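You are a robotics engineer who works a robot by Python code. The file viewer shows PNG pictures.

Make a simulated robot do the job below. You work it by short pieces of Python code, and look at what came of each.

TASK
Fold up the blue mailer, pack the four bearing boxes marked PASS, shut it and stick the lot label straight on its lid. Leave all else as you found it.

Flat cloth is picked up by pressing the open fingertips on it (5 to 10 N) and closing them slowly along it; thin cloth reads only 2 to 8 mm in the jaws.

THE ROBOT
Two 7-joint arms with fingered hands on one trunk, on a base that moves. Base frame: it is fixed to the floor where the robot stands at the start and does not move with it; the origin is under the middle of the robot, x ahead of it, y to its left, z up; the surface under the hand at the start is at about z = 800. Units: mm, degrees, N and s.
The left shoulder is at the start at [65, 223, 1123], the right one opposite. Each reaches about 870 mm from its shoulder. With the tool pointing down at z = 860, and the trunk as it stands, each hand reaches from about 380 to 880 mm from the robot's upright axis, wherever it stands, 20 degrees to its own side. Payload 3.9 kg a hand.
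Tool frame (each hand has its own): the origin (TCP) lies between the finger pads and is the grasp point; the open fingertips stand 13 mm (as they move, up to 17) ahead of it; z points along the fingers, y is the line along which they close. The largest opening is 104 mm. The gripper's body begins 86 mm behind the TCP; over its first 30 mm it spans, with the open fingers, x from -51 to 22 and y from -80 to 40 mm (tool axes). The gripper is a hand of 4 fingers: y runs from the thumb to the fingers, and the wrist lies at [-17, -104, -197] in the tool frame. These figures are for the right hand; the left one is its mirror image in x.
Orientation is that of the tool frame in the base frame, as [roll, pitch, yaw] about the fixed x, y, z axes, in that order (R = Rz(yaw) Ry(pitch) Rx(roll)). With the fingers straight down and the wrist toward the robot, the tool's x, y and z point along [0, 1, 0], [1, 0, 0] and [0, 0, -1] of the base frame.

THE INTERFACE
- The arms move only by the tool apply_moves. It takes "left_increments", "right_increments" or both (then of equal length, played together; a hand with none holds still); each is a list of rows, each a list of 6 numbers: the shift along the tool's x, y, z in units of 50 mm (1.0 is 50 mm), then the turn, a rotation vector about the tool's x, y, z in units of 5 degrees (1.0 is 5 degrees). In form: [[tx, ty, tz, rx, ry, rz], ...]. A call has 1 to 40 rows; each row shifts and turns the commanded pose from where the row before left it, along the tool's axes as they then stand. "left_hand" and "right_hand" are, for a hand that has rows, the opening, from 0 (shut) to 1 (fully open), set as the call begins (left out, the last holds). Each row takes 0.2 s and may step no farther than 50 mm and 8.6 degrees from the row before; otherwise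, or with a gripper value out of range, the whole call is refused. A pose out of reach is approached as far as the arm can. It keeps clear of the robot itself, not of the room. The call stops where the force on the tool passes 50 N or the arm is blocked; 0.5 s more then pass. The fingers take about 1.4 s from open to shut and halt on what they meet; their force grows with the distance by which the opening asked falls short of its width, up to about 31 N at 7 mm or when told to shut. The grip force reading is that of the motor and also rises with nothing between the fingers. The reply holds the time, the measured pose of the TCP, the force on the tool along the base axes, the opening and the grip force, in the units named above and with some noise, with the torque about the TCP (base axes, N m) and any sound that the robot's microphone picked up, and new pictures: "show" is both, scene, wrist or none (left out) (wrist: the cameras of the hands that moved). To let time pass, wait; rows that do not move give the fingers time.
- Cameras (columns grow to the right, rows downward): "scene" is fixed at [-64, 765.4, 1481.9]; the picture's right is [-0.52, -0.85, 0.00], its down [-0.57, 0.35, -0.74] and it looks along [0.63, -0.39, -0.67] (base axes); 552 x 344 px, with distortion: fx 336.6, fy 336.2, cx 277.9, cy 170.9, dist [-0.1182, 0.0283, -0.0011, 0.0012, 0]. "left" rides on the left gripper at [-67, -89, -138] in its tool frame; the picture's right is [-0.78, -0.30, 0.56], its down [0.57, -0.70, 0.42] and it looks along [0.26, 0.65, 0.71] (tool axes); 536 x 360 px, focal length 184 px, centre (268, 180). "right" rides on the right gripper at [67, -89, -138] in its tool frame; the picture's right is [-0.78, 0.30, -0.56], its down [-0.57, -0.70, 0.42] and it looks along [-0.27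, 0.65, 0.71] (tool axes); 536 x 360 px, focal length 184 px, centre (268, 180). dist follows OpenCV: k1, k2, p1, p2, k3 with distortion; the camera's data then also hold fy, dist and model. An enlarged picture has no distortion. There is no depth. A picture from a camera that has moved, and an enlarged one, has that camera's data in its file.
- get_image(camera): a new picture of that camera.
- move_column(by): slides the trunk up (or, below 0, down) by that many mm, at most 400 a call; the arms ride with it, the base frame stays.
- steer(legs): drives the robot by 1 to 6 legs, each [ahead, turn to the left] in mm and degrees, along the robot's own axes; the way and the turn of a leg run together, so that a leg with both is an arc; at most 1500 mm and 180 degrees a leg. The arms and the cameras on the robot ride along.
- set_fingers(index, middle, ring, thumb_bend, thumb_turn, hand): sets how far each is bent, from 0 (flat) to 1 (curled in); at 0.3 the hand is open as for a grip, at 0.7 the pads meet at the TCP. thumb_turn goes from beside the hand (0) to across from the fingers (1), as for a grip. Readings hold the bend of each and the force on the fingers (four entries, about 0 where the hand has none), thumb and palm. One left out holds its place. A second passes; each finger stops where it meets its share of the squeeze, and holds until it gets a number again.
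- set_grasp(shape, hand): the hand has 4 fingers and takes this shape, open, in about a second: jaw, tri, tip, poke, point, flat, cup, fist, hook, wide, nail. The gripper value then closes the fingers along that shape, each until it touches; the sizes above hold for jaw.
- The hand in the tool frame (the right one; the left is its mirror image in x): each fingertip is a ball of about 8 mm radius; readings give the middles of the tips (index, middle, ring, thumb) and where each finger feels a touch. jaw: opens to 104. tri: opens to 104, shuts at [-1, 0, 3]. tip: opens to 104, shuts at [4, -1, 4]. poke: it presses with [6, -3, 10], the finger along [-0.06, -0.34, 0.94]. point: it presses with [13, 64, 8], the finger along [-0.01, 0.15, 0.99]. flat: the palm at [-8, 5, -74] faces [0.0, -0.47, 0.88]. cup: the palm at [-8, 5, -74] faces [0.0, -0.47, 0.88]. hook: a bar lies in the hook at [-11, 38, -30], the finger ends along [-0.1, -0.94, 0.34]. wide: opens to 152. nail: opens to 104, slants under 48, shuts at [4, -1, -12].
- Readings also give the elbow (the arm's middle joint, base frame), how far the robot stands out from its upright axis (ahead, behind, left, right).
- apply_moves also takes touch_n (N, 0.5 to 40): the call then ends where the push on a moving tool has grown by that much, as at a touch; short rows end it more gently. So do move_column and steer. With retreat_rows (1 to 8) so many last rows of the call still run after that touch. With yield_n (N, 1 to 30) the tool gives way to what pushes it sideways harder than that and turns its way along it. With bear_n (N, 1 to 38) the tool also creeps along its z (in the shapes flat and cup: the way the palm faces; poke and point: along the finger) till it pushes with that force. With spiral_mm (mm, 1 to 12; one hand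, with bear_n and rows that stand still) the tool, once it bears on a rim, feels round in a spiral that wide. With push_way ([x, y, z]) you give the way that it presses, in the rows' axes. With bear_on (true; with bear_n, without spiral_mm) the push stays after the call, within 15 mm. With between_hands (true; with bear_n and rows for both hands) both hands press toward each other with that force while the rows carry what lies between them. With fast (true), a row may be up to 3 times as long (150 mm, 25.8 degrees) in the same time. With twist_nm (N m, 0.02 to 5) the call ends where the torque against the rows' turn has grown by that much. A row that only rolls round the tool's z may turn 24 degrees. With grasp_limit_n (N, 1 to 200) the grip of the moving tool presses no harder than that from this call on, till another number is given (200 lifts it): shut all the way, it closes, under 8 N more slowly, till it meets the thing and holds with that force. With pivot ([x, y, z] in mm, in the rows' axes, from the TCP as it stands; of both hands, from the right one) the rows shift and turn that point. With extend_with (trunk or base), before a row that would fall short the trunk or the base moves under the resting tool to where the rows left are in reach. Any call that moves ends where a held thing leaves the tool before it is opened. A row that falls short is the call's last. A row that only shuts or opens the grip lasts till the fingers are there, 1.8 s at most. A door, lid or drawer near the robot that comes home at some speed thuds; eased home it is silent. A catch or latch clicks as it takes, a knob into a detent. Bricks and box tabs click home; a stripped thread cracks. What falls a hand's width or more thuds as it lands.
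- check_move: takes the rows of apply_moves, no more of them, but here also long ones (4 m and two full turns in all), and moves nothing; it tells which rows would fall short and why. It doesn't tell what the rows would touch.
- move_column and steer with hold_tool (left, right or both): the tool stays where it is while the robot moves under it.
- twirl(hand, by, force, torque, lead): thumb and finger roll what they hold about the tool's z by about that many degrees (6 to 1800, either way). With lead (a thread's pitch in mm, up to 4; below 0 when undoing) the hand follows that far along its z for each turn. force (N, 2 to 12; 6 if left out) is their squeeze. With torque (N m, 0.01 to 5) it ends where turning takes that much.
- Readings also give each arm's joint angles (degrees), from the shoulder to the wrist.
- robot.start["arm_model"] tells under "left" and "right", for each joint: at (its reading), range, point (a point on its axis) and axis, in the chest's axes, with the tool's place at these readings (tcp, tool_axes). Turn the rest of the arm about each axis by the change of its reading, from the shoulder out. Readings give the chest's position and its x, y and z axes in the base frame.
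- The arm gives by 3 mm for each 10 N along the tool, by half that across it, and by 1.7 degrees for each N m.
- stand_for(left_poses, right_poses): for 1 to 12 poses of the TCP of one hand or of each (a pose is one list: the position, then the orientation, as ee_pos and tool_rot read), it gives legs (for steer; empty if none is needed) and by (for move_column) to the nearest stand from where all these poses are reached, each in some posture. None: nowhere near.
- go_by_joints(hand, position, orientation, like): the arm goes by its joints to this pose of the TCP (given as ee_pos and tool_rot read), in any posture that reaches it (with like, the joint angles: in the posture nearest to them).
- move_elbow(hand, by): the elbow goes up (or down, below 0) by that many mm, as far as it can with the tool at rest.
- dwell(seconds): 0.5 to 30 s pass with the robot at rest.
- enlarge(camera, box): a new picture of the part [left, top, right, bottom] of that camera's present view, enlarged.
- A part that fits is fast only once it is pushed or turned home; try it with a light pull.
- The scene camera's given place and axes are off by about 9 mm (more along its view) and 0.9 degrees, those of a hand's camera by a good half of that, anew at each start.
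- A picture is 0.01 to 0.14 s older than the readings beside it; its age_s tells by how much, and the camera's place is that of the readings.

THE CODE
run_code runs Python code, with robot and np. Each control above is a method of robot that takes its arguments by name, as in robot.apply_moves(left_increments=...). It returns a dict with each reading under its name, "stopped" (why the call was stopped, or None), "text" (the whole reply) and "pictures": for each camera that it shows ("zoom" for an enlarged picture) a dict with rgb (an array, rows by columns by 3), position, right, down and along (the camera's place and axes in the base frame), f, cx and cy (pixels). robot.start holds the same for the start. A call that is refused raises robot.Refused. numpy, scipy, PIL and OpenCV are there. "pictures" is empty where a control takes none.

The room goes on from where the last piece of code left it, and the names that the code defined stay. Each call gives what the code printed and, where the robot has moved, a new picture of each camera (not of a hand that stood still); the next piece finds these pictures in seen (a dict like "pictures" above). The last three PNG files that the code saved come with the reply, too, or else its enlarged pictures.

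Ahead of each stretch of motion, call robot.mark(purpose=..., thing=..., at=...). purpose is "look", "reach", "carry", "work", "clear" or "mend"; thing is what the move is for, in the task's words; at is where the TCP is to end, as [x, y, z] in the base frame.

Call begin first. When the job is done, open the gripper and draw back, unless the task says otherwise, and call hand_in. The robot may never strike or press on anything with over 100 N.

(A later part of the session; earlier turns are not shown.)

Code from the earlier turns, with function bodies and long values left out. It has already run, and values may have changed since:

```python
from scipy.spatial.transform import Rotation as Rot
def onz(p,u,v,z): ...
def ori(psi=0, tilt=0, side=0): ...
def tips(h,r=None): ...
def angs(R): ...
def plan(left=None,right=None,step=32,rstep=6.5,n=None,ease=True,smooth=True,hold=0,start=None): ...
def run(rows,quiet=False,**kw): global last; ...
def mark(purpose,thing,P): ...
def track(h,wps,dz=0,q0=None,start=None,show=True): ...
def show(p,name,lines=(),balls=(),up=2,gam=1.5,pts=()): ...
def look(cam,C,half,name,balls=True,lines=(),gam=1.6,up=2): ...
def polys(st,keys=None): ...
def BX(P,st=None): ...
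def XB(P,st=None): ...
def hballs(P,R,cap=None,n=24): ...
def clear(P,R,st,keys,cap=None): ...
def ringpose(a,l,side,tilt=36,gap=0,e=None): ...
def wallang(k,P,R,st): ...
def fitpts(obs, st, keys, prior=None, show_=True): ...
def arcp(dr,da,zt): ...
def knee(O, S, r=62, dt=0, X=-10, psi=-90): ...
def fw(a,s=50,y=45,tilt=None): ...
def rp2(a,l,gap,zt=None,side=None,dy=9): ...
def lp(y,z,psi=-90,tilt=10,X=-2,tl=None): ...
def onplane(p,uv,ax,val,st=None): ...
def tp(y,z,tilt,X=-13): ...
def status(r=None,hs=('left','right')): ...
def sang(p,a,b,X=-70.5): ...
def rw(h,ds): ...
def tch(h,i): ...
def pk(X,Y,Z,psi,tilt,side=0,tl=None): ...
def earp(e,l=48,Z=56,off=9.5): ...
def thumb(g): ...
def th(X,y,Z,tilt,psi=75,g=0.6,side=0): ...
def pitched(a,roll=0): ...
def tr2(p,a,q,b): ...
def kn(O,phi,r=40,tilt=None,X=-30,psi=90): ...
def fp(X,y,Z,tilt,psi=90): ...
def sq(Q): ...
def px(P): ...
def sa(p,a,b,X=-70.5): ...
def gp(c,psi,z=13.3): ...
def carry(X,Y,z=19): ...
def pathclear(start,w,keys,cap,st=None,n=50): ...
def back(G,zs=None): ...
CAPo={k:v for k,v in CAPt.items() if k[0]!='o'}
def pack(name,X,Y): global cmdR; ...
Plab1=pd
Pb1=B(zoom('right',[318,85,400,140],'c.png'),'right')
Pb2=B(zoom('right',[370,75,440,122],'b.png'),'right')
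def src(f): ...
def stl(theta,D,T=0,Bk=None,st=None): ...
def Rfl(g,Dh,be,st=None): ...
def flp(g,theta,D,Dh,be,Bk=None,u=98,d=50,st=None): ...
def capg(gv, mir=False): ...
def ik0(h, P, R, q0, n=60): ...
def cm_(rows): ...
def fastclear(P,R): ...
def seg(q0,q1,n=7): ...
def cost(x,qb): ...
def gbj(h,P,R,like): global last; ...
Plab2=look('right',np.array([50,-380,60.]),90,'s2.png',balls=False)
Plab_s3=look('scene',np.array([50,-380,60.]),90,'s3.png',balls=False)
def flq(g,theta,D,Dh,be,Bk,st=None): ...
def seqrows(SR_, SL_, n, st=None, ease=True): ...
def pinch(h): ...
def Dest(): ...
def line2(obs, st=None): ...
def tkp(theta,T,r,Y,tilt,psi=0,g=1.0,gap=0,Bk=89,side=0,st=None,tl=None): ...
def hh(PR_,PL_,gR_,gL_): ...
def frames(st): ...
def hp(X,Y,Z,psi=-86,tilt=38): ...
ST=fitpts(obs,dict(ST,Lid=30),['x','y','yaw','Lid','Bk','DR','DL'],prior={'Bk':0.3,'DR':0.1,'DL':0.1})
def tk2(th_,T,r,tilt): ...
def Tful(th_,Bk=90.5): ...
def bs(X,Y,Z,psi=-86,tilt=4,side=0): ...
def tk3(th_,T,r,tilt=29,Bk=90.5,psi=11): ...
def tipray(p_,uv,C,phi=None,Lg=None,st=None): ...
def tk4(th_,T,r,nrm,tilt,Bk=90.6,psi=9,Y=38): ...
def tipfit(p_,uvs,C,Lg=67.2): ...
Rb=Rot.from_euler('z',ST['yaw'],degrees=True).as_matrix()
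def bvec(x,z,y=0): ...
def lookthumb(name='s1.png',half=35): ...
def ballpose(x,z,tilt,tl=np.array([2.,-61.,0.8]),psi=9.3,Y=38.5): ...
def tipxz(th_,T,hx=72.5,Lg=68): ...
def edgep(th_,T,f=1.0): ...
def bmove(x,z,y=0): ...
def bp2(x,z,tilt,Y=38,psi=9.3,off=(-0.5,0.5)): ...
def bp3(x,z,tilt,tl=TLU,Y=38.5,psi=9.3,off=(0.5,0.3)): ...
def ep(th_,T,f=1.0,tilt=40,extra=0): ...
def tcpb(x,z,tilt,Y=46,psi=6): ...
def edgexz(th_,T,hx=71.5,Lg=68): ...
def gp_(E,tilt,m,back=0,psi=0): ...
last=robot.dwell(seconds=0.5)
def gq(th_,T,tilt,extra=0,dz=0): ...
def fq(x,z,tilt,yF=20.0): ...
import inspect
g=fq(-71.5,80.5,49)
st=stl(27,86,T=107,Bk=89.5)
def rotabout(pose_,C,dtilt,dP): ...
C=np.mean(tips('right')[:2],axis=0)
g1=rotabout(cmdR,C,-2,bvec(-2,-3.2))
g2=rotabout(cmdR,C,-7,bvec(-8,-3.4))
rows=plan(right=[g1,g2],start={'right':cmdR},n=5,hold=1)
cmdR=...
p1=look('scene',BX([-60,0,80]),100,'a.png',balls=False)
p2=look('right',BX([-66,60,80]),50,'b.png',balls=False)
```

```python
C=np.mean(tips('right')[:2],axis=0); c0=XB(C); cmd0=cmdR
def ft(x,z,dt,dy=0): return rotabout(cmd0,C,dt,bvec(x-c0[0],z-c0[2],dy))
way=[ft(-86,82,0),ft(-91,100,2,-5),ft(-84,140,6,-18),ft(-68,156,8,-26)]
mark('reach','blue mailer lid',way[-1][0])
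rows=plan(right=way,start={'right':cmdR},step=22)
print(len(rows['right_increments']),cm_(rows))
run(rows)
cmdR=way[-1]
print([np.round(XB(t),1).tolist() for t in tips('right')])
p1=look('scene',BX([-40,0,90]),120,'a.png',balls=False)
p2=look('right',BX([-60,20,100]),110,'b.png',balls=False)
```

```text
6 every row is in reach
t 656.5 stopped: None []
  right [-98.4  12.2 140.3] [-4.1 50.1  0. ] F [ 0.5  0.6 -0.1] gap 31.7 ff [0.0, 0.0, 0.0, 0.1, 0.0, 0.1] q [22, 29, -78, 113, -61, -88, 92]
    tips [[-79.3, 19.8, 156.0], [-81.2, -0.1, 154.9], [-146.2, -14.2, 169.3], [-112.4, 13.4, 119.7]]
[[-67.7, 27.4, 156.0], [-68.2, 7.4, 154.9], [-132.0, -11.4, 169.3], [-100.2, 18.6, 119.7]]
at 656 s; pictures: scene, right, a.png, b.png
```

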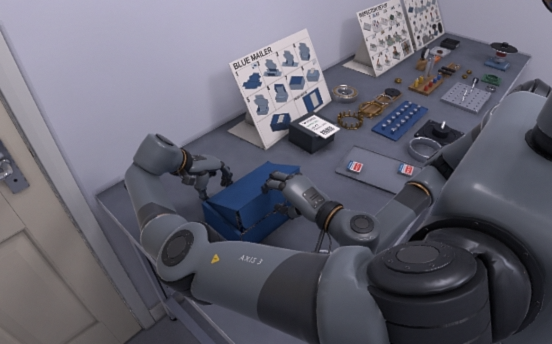

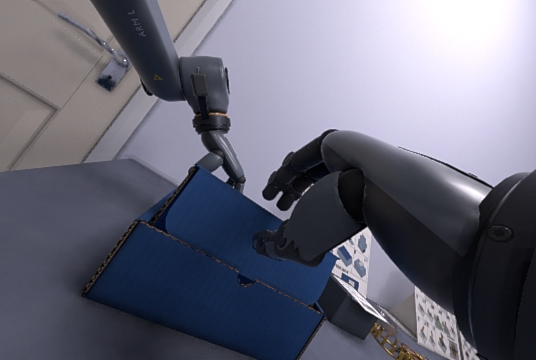

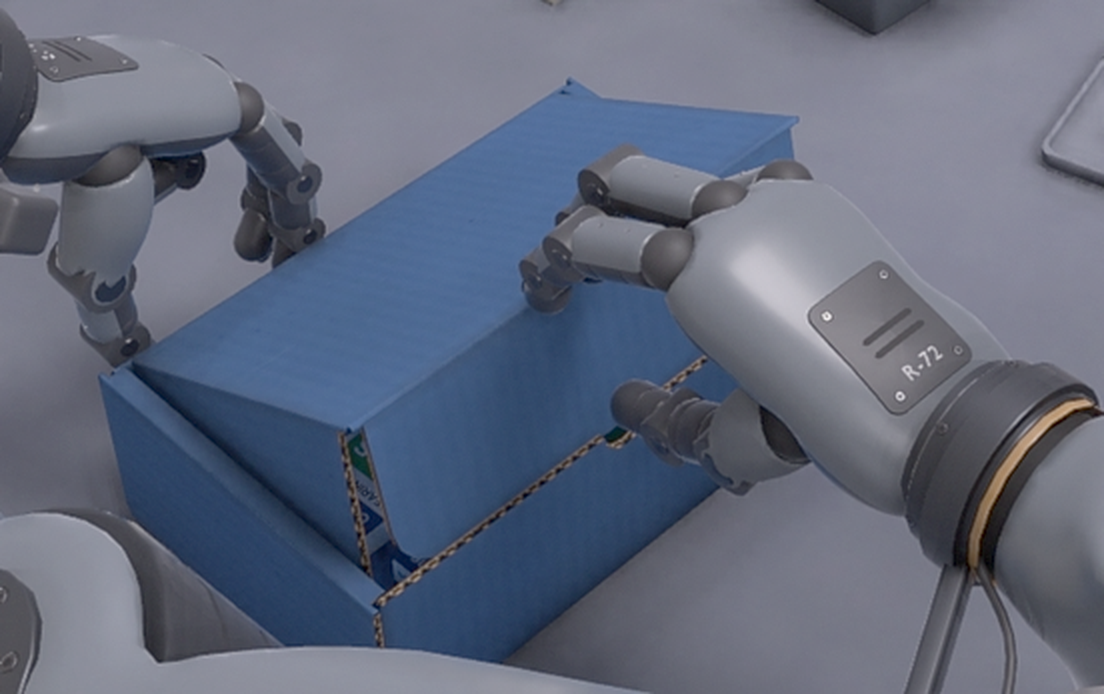

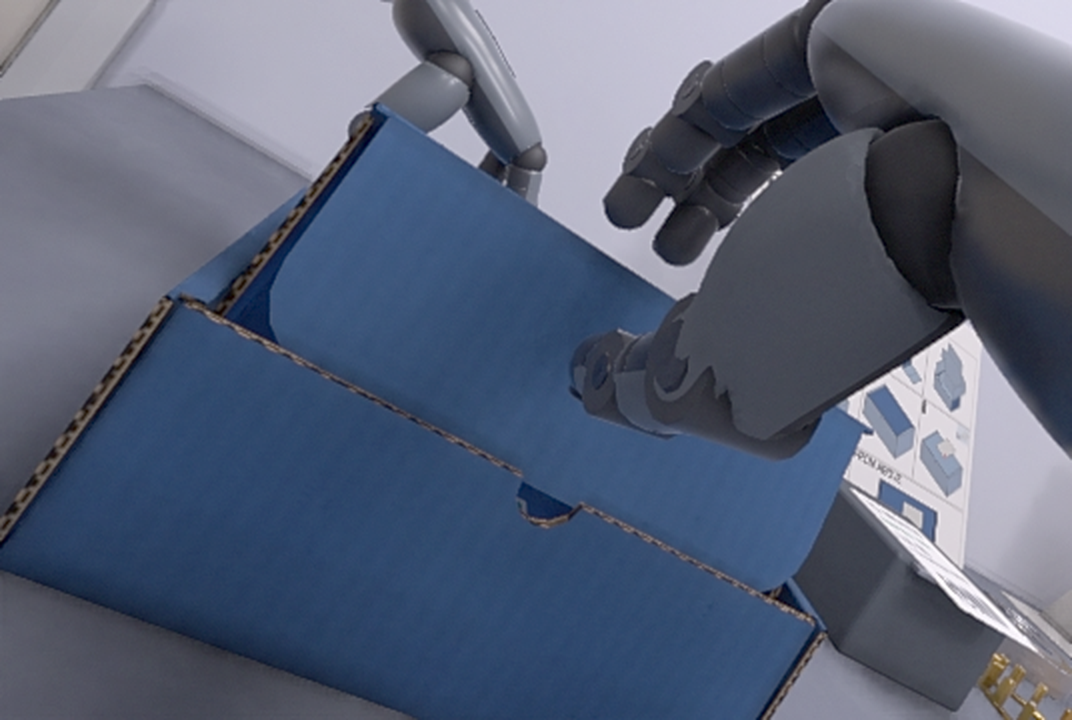

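```python
def lidp(th,r=130,n=9.5):
    a=np.radians(th); return 71.5-r*np.cos(a)+n*np.sin(a),73+r*np.sin(a)+n*np.cos(a)
way=[ft(-52,156,0,-28),ft(*lidp(30),-4,-30)]
mark('reach','blue mailer lid',way[-1][0])
rows=plan(right=way,start={'right':cmdR},n=3)
run(rows); cmdR=way[-1]
way=[ft(*lidp(th),-4+(30-th)*0.25,-30) for th in(24,18,12,6,0,-1.0)]
mark('work','blue mailer lid',way[-1][0])
rows=plan(right=way,start={'right':cmdR},n=14,ease=False)
run(rows,touch_n=7)
print([np.round(XB(t),1).tolist() for t in tips('right')])
p1=look('scene',BX([-20,0,60]),130,'a.png',balls=False)
p2=look('right',BX([-60,0,70]),110,'b.png',balls=False)
status()
```

```text
t 657.5 stopped: None []
  right [-70.6   6.4 134.3] [-4.  37.7  0.2] F [-0.7 -0.1  0.4] gap 31.7 ff [0.0, 0.1, 0.0, 0.0, 0.0, 0.0] q [23, 29, -72, 117, -44, -86, 85]
    tips [[-48.6, 13.9, 145.7], [-50.7, -6.0, 144.7], [-111.1, -20.6, 172.4], [-88.7, 8.0, 117.2]]
t 660.9 stopped: None []
  right [-91.    6.3  66.2] [-4.1 45.8 -0.2] F [-0.9 -0.5  2.1] gap 31.5 ff [0.1, 2.0, 0.0, 0.1, 0.0, 0.0] q [20, 29, -79, 104, -60, -84, 100]
    tips [[-71.9, 14.3, 79.5], [-72.8, -6.0, 79.5], [-136.5, -20.1, 98.7], [-106.5, 7.5, 46.7]]
[[-59.9, 22.4, 79.5], [-59.3, 2.1, 79.5], [-121.8, -16.6, 98.7], [-93.9, 13.2, 46.7]]
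t 660.9 stopped: None []
  left [77.5 41.5 63.8] [-86.4   3.4  -5.1] F [ 1.1 -0.5 -0.4] gap 52.5 ff [0.5, 0.1, 0.1, 0.0, 0.1, 0.0] q [59, 26, -52, 37, -75, 70, 101]
    tips [[69.4, 7.3, 63.7], [90.3, 8.0, 61.3], [111.5, 54.3, 114.4], [74.6, 76.6, 58.5]]
  right [-91.    6.3  66.2] [-4.1 45.8 -0.2] F [-0.9 -0.5  2.1] gap 31.5 ff [0.1, 2.0, 0.0, 0.1, 0.0, 0.0] q [20, 29, -79, 104, -60, -84, 100]
    tips [[-71.9, 14.3, 79.5], [-72.8, -6.0, 79.5], [-136.5, -20.1, 98.7], [-106.5, 7.5, 46.7]]
at 661 s; pictures: scene, right, a.png, b.png
```

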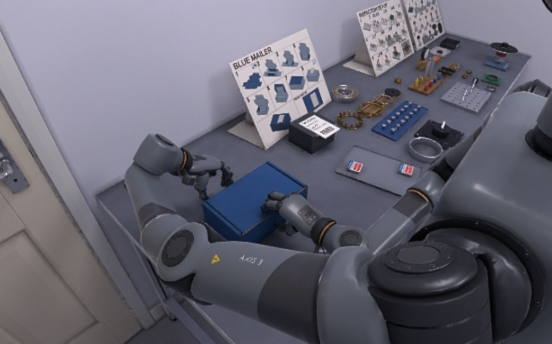

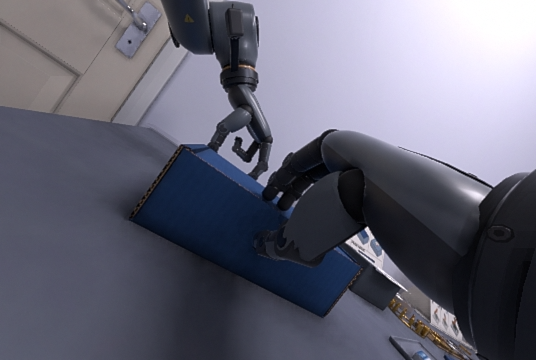

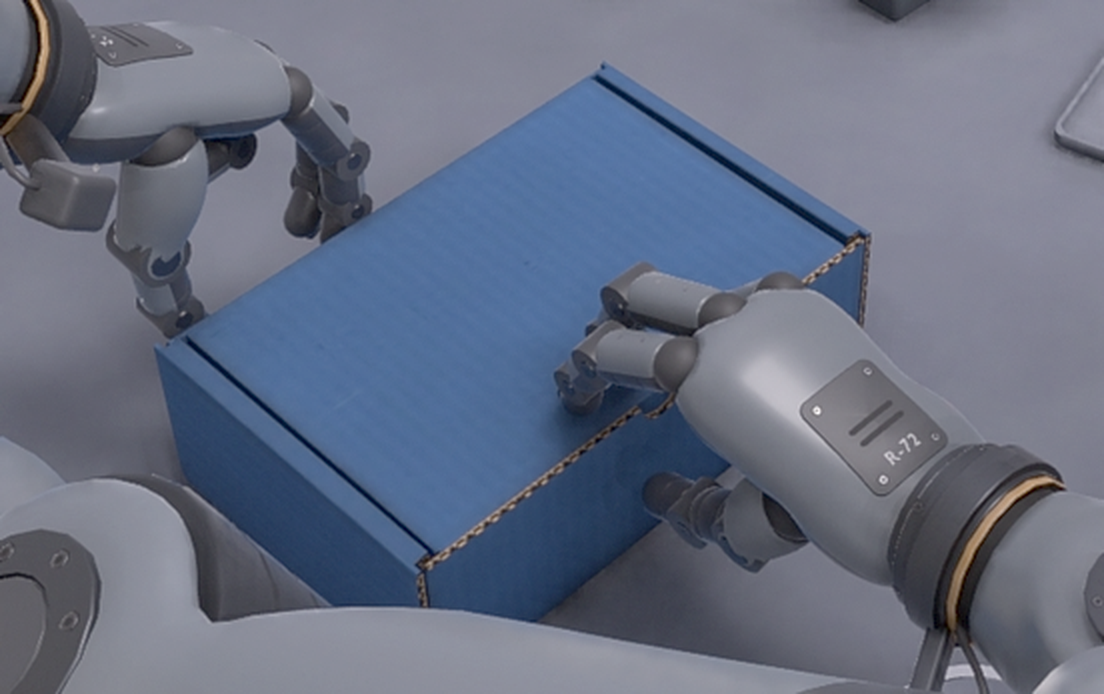

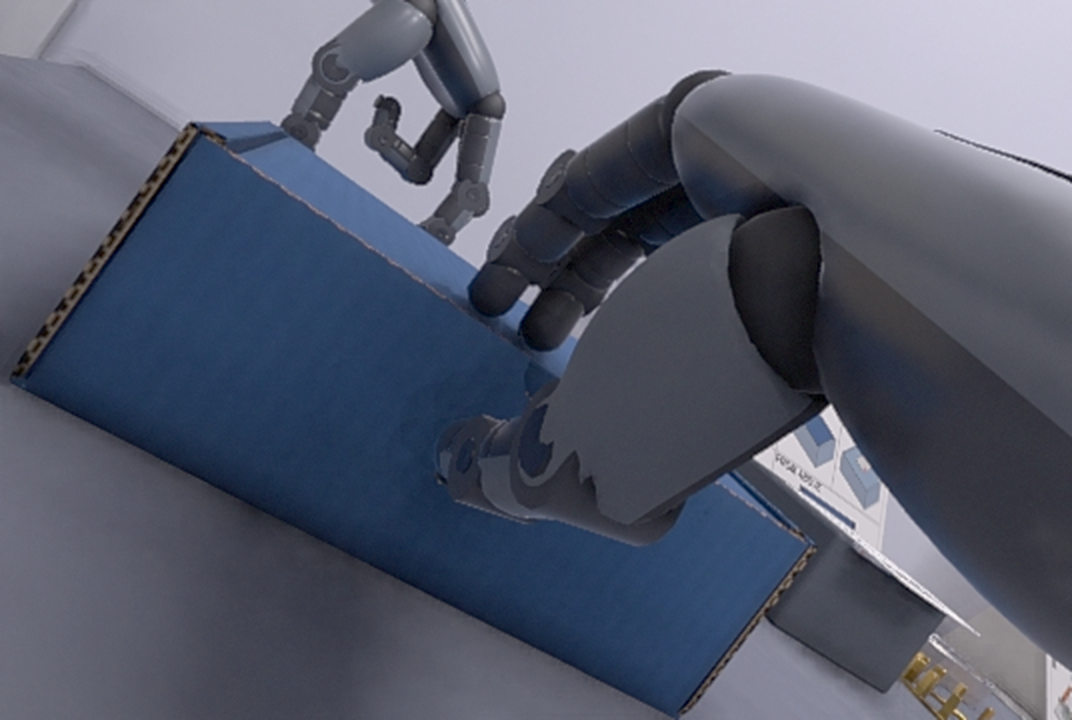

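```python
cmdR=way[-1]
show(Pb1,'a.png',gam=1.2,up=2); show(Pb2,'b.png',gam=1.2,up=2); show(Plab1,'c.png',gam=1.2,up=2)
```

```text
at 661 s; pictures: a.png, b.png, c.png
```

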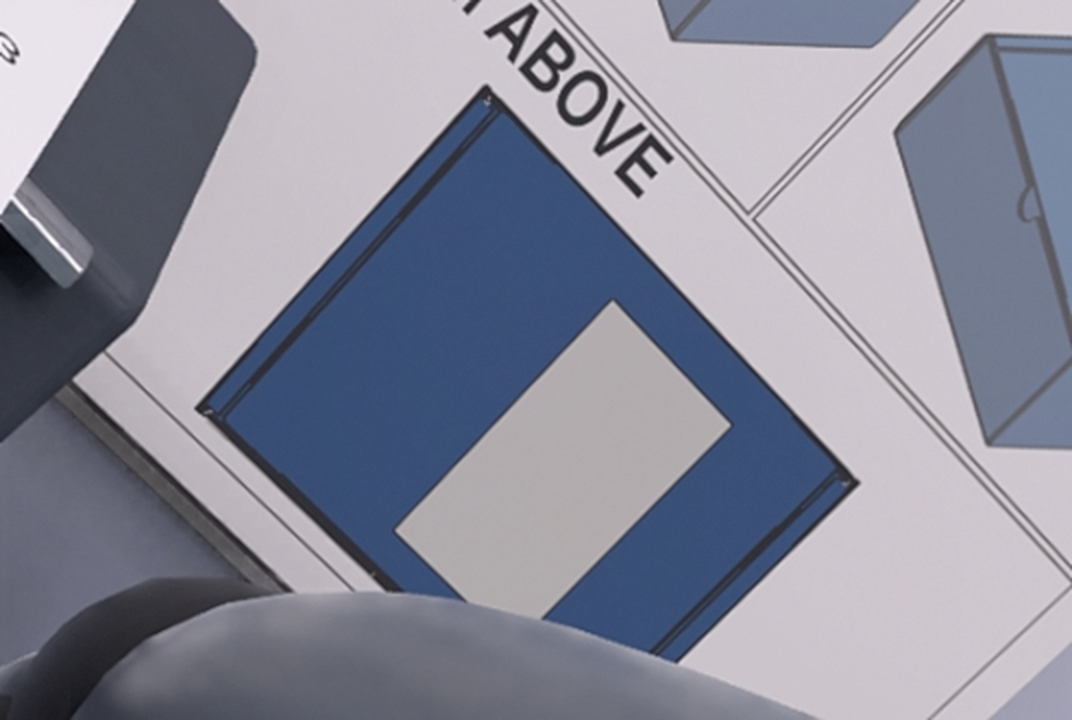

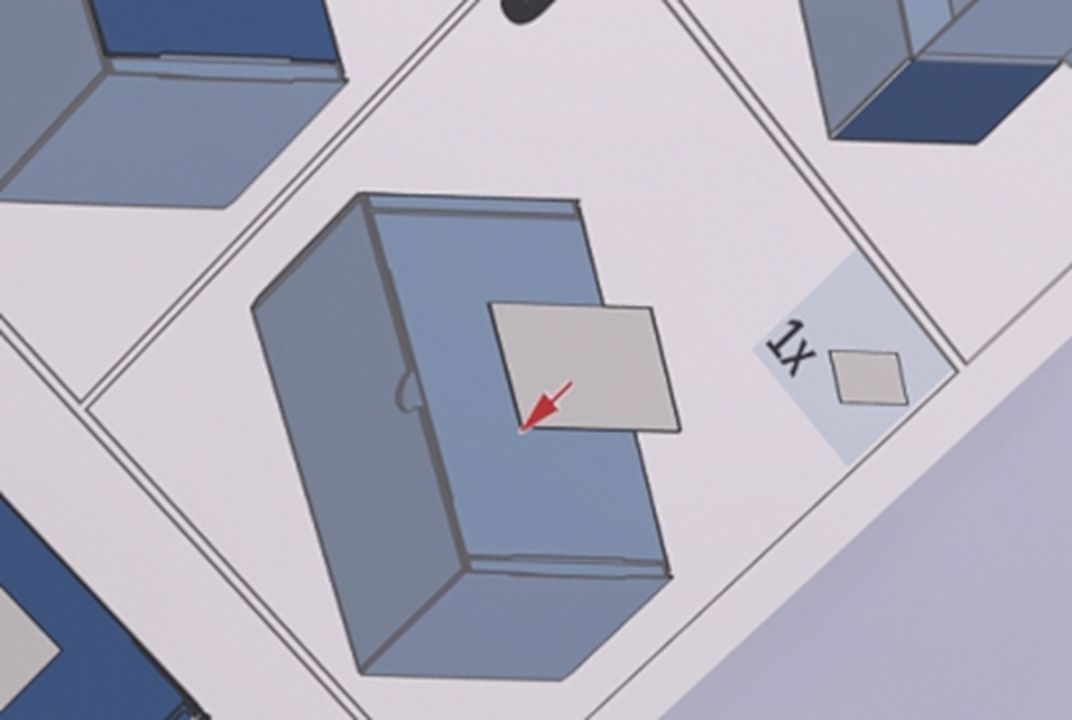

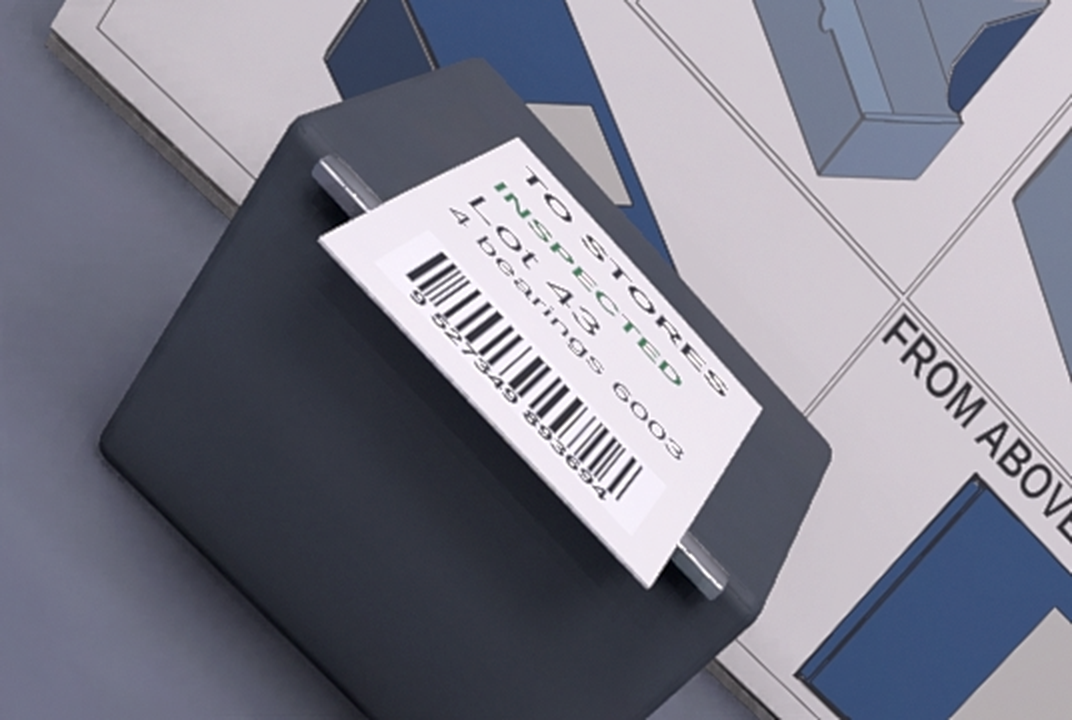

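```python
import cv2
def isect(a,b,c,d):
    h=lambda p:np.array([p[0],p[1],1.]); x=np.cross(np.cross(h(a),h(b)),np.cross(h(c),h(d))); return x[:2]/x[2]
fr=isect((858,483),(680,660),(197,408),(386,590)); print(fr)
H=cv2.getPerspectiveTransform(np.float32([(487,87),(858,483),fr,(197,408)]),np.float32([(75,117),(75,-117),(-75,-117),(-75,117)]))
print(cv2.perspectiveTransform(np.float32([[(612,300),(732,424),(395,530),(543,620),(468,602)]]),H))
for nm,a,b in [('nl',(318,238),(615,462)),('fl',(518,138),(283,276)),('fr',(762,408),(474,169)),('nr',(649,588),(804,342)),('barL',(320,165),(497,438)),('barR',(718,592),(748,285))]:
    print(nm,end=' '); tr2(Plab1,a,Plab_s3,b)
print('Plab2');tr2(Plab2,(240,228),Plab_s3,(283,276));tr2(Plab2,(563,486),Plab_s3,(615,462));tr2(Plab2,(240,228),Plab1,(518,138));tr2(Plab2,(563,486),Plab1,(318,238))
ps=look('scene',np.array([55,-370,72.]),70,'a.png',balls=False,gam=1.0)
pl=look('left',np.array([55,-370,72.]),70,'b.png',balls=False,gam=1.0)
pb=look('scene',np.array([200,-420,60.]),110,'c.png',balls=False,gam=1.0)
```

```text
[571.12235569 768.26597215]
[[[ 56.248863  18.348803]
  [ 56.83063  -57.418514]
  [-56.66924   18.09949 ]
  [-42.097095 -58.424595]
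  [-56.89534  -28.028807]]]
nl [  36.2 -322.    71. ] [0.9 0.9]
fl [ 150.  -322.1   71.3] [1. 1.]
fr [ 149.8 -397.8   71.6] [1.3 1.3]
nr [  36.3 -398.1   71.1] [1.1 1.1]
barL [  64.6 -310.1   69. ] [1.2 1.2]
barR [  64.2 -410.1   69.2] [1.5 1.5]
Plab2
[ 147.7 -319.8   75.4] [0.6 0.6]
[  34.7 -319.9   74.4] [0.4 0.4]
[ 152.4 -322.    71.6] [1.8 1.8]
[  37.3 -322.    71. ] [1.4 1.4]
at 661 s; pictures: a.png, b.png, c.png
```

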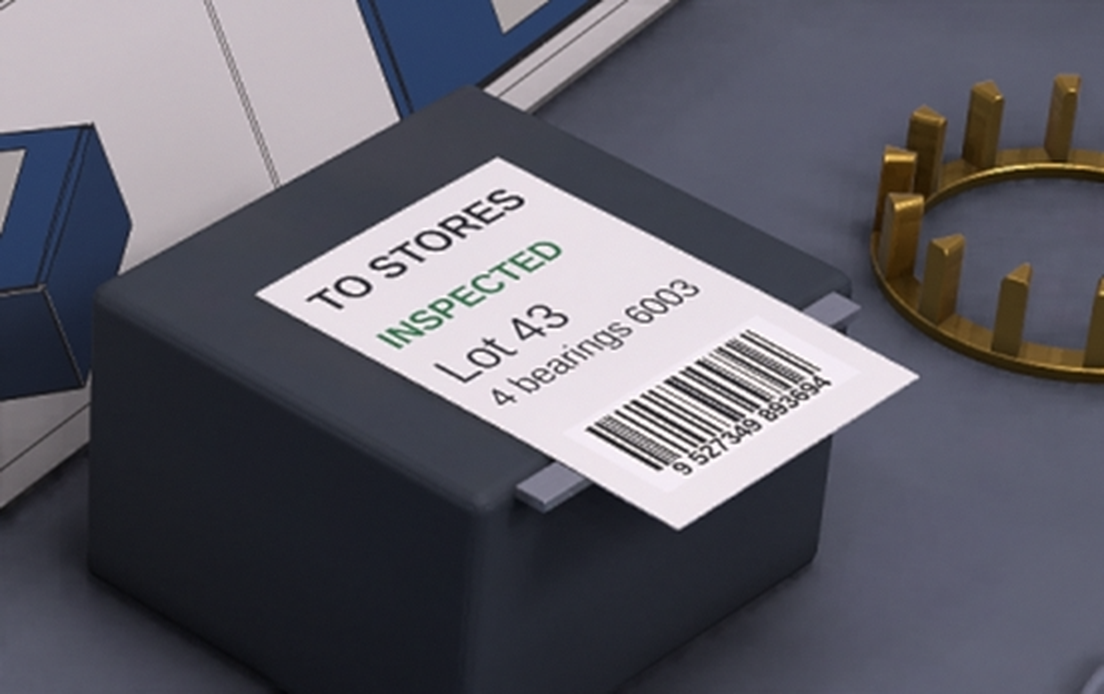

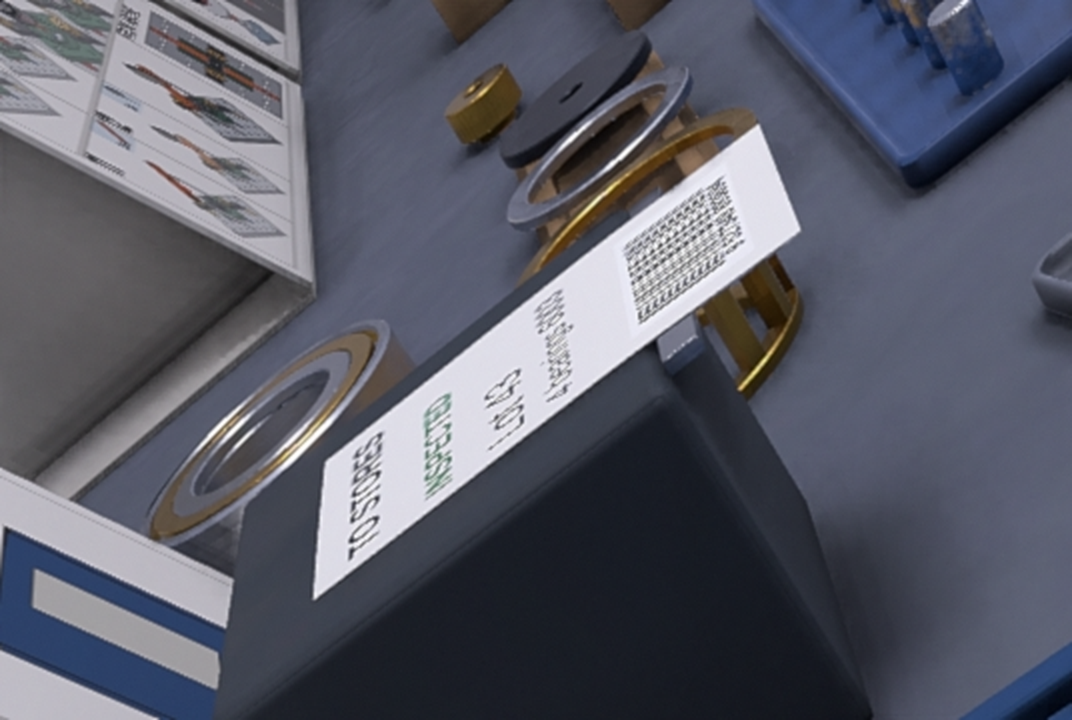

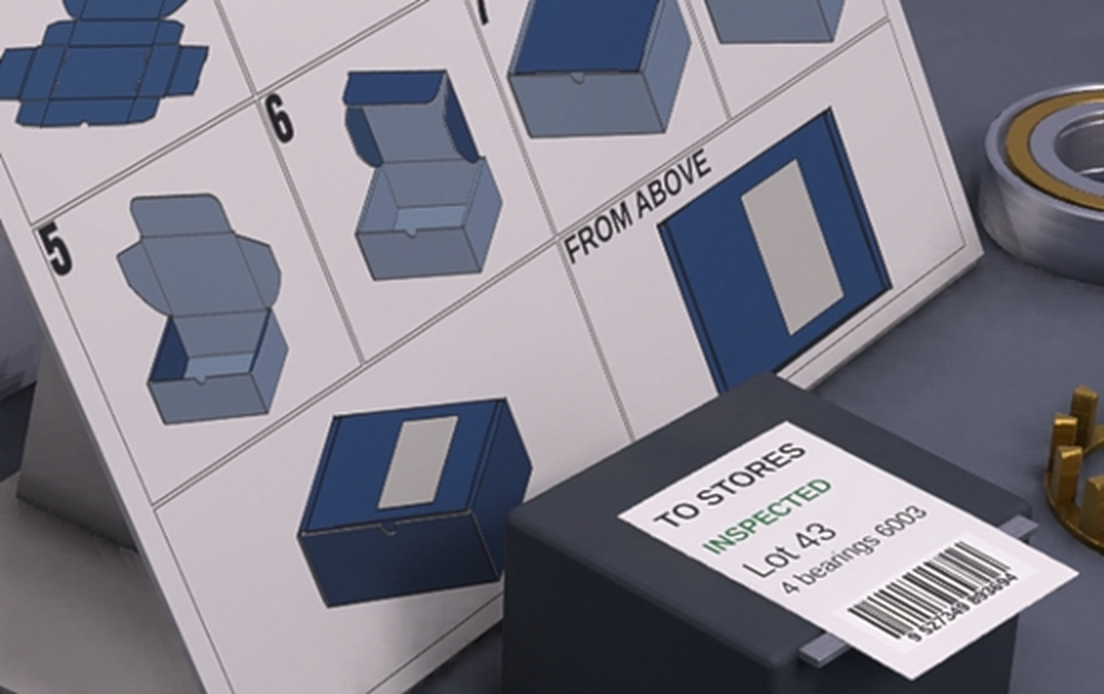

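```python
for nm,a,b in [('nl',(800,231),(679,529)),('nr',(758,125),(918,377)),('fl',(315,598),(257,293)),('fr',(325,459),(497,157))]:
    print(nm,end=' '); tr2(pl,a,ps,b)
for nm,a,b in [('nl',(800,231),(318,238)),('nr',(758,125),(649,588)),('fl',(315,598),(518,138)),('fr',(325,459),(762,408))]:
    print(nm,end=' '); tr2(pl,a,Plab1,b)
import types
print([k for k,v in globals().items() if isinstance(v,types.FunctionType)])
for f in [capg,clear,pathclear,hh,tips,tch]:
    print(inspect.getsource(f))
print(last['text'])
```

```text
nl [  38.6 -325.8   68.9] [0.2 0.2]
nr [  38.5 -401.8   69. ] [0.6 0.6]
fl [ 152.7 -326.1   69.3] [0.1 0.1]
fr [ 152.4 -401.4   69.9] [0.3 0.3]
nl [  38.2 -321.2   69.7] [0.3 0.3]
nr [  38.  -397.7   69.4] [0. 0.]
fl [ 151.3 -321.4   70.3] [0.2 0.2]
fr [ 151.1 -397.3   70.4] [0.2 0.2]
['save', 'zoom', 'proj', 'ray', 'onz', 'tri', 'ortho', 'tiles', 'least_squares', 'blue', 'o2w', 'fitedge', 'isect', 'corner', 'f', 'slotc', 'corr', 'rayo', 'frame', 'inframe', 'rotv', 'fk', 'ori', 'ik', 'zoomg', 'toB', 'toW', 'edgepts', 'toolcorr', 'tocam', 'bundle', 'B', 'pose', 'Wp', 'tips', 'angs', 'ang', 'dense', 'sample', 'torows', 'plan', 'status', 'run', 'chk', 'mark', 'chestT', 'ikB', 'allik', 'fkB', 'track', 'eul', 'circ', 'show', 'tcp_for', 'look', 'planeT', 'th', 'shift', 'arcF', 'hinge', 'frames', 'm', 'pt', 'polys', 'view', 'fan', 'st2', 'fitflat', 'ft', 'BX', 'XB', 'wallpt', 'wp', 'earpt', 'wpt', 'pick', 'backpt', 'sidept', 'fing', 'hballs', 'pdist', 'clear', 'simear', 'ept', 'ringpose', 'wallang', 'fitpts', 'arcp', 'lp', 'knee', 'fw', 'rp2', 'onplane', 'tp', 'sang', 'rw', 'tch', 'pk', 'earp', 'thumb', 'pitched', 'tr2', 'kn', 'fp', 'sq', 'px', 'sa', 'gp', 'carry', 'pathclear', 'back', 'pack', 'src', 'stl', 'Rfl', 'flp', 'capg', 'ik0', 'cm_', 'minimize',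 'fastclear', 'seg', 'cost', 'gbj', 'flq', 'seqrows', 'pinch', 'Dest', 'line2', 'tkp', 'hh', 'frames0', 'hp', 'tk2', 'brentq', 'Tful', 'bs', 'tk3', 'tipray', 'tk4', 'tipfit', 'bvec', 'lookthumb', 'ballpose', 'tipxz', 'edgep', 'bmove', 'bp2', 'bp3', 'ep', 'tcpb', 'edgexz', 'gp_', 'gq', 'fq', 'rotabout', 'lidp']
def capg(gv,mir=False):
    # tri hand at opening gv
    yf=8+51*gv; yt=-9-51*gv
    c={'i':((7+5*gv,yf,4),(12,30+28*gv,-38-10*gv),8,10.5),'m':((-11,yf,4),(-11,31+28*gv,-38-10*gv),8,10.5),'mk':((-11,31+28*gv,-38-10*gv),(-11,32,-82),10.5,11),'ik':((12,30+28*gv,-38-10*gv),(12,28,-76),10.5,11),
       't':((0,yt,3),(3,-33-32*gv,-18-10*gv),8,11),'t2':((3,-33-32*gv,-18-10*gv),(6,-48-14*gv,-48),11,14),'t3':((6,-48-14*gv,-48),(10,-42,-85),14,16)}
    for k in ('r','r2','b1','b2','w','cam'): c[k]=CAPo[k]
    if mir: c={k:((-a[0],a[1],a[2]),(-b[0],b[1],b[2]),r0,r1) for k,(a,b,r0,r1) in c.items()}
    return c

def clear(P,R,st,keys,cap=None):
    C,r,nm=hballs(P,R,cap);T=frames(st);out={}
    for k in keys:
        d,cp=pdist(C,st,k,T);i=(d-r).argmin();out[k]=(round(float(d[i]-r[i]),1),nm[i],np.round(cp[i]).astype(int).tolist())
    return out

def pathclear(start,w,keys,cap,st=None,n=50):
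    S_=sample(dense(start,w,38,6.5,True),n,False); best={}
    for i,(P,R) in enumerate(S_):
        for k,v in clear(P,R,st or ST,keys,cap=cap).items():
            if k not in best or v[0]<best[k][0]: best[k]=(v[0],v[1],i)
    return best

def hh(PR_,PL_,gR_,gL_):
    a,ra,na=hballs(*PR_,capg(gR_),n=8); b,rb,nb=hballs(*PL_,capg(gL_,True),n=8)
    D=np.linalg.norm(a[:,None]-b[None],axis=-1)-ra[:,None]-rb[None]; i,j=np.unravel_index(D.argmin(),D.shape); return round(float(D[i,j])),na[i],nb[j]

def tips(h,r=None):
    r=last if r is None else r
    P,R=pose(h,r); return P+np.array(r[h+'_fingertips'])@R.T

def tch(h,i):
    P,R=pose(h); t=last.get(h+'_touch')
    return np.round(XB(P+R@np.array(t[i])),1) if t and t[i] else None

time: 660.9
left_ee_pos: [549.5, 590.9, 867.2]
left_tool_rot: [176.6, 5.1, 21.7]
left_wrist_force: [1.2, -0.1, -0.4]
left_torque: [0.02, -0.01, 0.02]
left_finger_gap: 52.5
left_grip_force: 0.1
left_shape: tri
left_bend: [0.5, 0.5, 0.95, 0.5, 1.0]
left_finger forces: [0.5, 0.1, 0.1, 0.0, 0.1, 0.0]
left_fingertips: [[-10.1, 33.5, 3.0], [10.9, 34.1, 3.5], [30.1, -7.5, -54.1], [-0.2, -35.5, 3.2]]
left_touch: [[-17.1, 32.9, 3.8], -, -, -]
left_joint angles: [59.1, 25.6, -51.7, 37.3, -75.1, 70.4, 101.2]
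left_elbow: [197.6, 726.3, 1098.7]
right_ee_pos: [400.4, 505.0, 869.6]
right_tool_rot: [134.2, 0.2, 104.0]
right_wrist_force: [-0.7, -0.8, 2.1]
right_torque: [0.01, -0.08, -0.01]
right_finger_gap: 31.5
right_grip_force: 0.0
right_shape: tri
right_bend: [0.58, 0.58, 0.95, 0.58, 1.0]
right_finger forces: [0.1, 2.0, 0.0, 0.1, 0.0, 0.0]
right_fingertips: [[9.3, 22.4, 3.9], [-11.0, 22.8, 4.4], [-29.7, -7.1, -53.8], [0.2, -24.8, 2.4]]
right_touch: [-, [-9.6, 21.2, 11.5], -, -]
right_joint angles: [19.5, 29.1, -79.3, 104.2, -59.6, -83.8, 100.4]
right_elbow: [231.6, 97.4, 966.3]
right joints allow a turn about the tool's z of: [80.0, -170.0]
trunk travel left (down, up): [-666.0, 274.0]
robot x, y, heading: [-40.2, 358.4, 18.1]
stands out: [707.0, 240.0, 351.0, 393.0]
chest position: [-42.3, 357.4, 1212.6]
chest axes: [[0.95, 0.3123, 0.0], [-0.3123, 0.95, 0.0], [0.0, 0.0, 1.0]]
at 661 s; pictures: none, as the robot has not moved
```

```python
print(CAPo)
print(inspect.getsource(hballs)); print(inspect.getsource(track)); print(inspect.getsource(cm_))
print({k:(v['range']) for k,v in enumerate(robot.start['arm_model']['right']['joints'])} if 'joints' in robot.start['arm_model']['right'] else robot.start['arm_model']['right'])
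pT=look('scene',np.array([-150,-400,10.]),150,'a.png',balls=False,gam=1.3)
LC=np.array([38.2,-359.6,70.0])
for tilt in(55,60,65,70):
    for psi in (0,):
        R=ori(ST['yaw']+psi,tilt); P=BX(LC+[15,0,0])-R@np.array([0,-0.5,3.5])
        C_,r_,nm_=hballs(P,R,capg(0.3)); z=C_[:,2]-r_
        print(tilt,psi,{k:(np.round(min(z[[i for i,n in enumerate(nm_) if n==k]]),0)) for k in set(nm_)}, np.round(P+R@np.array([-17,-104,-197])))
        rows=plan(right=[(P+[-60,200,40],R),(P+[-40,0,0],R),(P,R)],start={'right':cmdR}); print(cm_(rows))
```

```text
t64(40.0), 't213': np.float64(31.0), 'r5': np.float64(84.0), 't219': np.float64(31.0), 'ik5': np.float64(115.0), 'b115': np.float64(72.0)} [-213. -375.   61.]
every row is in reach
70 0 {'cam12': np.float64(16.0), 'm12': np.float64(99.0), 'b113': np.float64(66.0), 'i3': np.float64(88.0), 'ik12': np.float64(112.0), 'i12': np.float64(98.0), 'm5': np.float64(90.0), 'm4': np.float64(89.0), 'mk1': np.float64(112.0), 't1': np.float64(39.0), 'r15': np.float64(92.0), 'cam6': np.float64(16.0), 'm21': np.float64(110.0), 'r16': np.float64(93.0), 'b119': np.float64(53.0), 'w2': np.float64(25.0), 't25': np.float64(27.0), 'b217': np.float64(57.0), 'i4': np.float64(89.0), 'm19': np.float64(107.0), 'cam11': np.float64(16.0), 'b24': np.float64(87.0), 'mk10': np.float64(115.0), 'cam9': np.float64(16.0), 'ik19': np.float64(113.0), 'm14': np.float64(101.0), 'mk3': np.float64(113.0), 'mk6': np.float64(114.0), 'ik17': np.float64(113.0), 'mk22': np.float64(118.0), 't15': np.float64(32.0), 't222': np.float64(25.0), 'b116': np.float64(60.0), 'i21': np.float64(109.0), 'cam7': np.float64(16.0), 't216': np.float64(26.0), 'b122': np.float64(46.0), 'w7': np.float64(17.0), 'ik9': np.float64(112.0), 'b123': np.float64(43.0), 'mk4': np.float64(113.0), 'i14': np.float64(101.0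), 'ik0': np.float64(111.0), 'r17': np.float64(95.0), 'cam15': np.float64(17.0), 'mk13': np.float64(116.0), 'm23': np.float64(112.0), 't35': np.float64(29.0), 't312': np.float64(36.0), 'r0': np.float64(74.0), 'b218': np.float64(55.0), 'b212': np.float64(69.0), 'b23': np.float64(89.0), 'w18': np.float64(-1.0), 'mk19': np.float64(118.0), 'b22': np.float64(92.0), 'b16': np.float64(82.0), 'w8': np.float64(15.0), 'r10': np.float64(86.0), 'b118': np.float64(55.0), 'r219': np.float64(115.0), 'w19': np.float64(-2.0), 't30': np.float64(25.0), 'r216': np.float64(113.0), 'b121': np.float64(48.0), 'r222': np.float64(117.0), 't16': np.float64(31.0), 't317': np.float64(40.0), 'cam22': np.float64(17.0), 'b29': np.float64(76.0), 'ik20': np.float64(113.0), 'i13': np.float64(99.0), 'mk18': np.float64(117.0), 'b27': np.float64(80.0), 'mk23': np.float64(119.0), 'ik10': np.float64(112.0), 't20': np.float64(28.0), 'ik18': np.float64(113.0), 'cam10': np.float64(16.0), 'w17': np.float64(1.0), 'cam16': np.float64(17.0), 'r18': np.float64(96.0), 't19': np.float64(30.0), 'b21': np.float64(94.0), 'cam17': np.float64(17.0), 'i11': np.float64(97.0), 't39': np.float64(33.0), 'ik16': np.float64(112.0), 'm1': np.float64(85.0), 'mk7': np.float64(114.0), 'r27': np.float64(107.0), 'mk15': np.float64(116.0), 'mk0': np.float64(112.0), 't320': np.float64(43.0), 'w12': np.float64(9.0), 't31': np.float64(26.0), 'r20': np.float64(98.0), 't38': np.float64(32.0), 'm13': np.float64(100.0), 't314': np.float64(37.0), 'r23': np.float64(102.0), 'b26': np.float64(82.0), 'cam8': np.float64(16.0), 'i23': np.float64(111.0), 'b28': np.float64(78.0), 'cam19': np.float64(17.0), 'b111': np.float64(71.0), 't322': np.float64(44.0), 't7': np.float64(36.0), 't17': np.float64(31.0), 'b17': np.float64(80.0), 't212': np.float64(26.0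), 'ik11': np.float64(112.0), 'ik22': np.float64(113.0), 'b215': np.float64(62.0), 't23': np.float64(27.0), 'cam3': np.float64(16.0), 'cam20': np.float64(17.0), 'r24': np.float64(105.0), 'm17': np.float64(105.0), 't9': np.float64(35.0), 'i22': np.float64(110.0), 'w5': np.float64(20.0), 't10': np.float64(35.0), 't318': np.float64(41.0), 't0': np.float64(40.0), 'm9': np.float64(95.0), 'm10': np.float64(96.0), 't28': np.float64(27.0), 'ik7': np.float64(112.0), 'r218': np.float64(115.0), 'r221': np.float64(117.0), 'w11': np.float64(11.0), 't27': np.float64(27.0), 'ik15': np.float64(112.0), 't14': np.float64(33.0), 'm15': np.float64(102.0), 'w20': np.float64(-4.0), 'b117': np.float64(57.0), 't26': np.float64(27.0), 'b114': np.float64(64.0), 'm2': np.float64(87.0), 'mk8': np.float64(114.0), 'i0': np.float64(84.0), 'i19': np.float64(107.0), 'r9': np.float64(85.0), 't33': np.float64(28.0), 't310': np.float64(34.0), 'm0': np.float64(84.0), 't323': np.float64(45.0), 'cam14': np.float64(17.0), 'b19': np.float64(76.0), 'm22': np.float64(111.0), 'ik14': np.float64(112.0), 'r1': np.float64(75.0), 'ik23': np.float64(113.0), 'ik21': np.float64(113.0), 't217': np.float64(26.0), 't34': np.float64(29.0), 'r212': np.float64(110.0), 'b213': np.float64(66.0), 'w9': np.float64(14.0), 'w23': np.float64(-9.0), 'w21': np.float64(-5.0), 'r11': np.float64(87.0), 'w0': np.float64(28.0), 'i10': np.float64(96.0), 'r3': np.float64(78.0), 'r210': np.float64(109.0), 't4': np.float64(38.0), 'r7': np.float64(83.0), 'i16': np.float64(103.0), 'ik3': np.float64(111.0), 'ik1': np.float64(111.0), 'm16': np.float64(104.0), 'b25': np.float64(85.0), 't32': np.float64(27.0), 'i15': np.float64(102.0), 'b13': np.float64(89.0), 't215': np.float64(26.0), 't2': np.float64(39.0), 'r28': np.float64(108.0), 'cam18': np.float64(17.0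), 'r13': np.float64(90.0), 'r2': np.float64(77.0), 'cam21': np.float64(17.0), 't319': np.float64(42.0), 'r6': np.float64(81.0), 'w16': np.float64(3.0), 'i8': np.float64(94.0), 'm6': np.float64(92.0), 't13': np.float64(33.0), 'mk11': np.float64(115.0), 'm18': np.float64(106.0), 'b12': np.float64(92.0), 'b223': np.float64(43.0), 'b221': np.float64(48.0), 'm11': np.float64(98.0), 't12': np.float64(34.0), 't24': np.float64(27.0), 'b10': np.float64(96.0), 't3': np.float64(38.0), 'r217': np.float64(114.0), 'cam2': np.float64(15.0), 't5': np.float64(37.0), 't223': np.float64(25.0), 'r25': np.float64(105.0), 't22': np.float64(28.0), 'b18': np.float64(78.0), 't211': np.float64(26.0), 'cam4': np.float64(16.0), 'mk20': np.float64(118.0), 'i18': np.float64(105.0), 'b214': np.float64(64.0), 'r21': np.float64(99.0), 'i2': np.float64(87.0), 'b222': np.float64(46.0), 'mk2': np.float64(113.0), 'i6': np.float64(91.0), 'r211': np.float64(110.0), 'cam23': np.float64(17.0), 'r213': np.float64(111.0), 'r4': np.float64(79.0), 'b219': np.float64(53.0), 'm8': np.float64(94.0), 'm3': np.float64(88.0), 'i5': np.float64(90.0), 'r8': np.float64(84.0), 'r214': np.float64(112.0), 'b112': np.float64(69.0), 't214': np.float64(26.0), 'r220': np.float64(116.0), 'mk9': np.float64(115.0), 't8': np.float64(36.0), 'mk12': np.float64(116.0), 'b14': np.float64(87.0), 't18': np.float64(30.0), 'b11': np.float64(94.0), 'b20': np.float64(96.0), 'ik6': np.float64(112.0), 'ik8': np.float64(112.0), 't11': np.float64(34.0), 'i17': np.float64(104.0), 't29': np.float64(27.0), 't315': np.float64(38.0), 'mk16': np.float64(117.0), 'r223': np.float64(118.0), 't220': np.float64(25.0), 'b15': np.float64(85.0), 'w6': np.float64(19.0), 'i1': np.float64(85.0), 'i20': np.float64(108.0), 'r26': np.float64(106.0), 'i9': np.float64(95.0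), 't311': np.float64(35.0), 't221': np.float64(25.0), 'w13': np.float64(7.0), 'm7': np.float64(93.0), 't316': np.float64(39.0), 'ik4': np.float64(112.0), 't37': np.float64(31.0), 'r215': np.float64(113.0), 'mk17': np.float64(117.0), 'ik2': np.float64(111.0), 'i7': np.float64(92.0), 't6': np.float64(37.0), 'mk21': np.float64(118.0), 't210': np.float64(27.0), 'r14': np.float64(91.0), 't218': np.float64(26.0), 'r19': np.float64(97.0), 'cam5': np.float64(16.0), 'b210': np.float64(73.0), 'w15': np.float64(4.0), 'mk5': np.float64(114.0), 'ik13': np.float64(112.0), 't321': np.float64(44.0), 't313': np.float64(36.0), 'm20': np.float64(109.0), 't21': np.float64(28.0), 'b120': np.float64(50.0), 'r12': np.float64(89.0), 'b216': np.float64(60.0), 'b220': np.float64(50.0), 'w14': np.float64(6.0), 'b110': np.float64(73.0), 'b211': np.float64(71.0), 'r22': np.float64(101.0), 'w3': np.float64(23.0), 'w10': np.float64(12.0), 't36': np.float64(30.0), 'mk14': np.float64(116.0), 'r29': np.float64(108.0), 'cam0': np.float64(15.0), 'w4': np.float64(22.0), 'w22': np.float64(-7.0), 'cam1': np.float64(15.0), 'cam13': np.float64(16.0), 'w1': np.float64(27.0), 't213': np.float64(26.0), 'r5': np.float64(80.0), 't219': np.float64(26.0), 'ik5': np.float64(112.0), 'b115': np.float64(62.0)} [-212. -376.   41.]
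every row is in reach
at 661 s; pictures: scene, a.png
```

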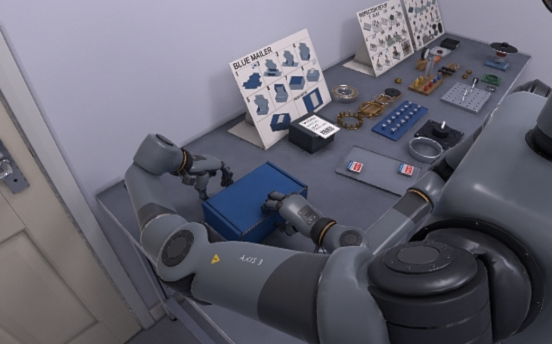

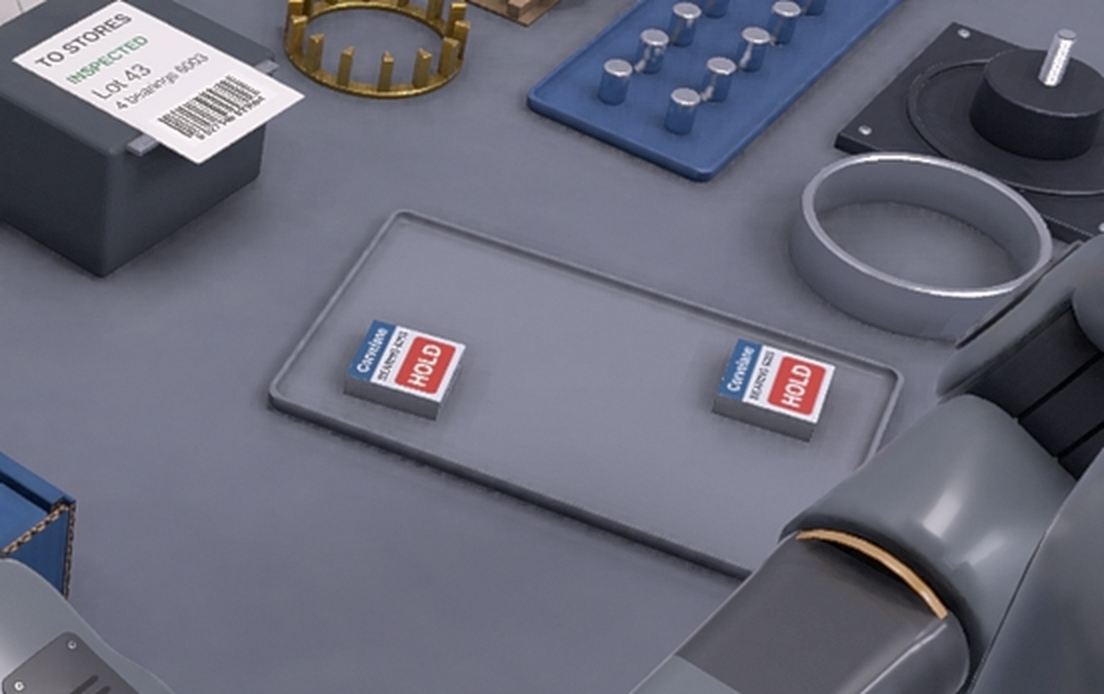

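```python
print({k:CAPo[k] for k in('w','cam','b1','b2')})
am=robot.start['arm_model']['right']; print([j['range'] for j in (am['joints'] if 'joints' in am else [])] or list(am.keys()))
for uv in[(375,322),(465,343),(440,403),(347,375),(738,340),(835,362),(812,425),(715,397)]:
    print(np.round(onz(pT,uv[0]/2,uv[1]/2,18)),end=' ')
print()
def lows(P,R,cap):
    o={}
    for k,(a,b,r0,r1) in cap.items():
        A=P+R@np.array(a,float);Bq=P+R@np.array(b,float); c=(A,r0) if A[2]-r0<Bq[2]-r1 else (Bq,r1)
        if k in('t','t2','t3','w','cam'): o[k]=(int(c[0][0]),int(c[0][1]),int(c[0][2]-c[1]))
    return o
for tilt in(52,56,60,64):
    R=ori(ST['yaw'],tilt); P=BX(LC+[15,0,0])-R@np.array([0,-0.5,3.5])
    print(tilt,lows(P,R,capg(0.3)))
```

```text
{'w': ((-15, -60, -140), (-17, -104, -197), 35, 50), 'cam': ((67, -89, -138), (60, -100, -160), 20, 15), 'b1': ((-25, 15, -95), (-25, -50, -125), 22, 24), 'b2': ((3, 15, -95), (0, -50, -125), 22, 24)}
['at', 'range', 'point', 'axis', 'slides', 'tcp', 'tool_axes']
[ -90. -356.   18.] [-128. -371.   18.] [-141. -329.   18.] [-101. -317.   18.] [-217. -454.   18.] [-255. -469.   18.] [-266. -423.   18.] [-227. -412.   18.] 
52 {'t': (-31, -368, 40), 't2': (-31, -368, 40), 't3': (-58, -363, 46), 'w': (-209, -375, 61), 'cam': (-147, -296, 67)}
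56 {'t': (-30, -368, 37), 't2': (-30, -368, 37), 't3': (-58, -363, 41), 'w': (-211, -375, 46), 'cam': (-148, -295, 55)}
60 {'t': (-29, -368, 34), 't2': (-29, -368, 34), 't3': (-56, -363, 36), 'w': (-213, -375, 30), 'cam': (-148, -295, 44)}
64 {'t': (-27, -369, 31), 't2': (-27, -369, 31), 't3': (-55, -363, 32), 'w': (-213, -375, 14), 'cam': (-147, -296, 32)}
at 661 s; pictures: none, as the robot has not moved
```

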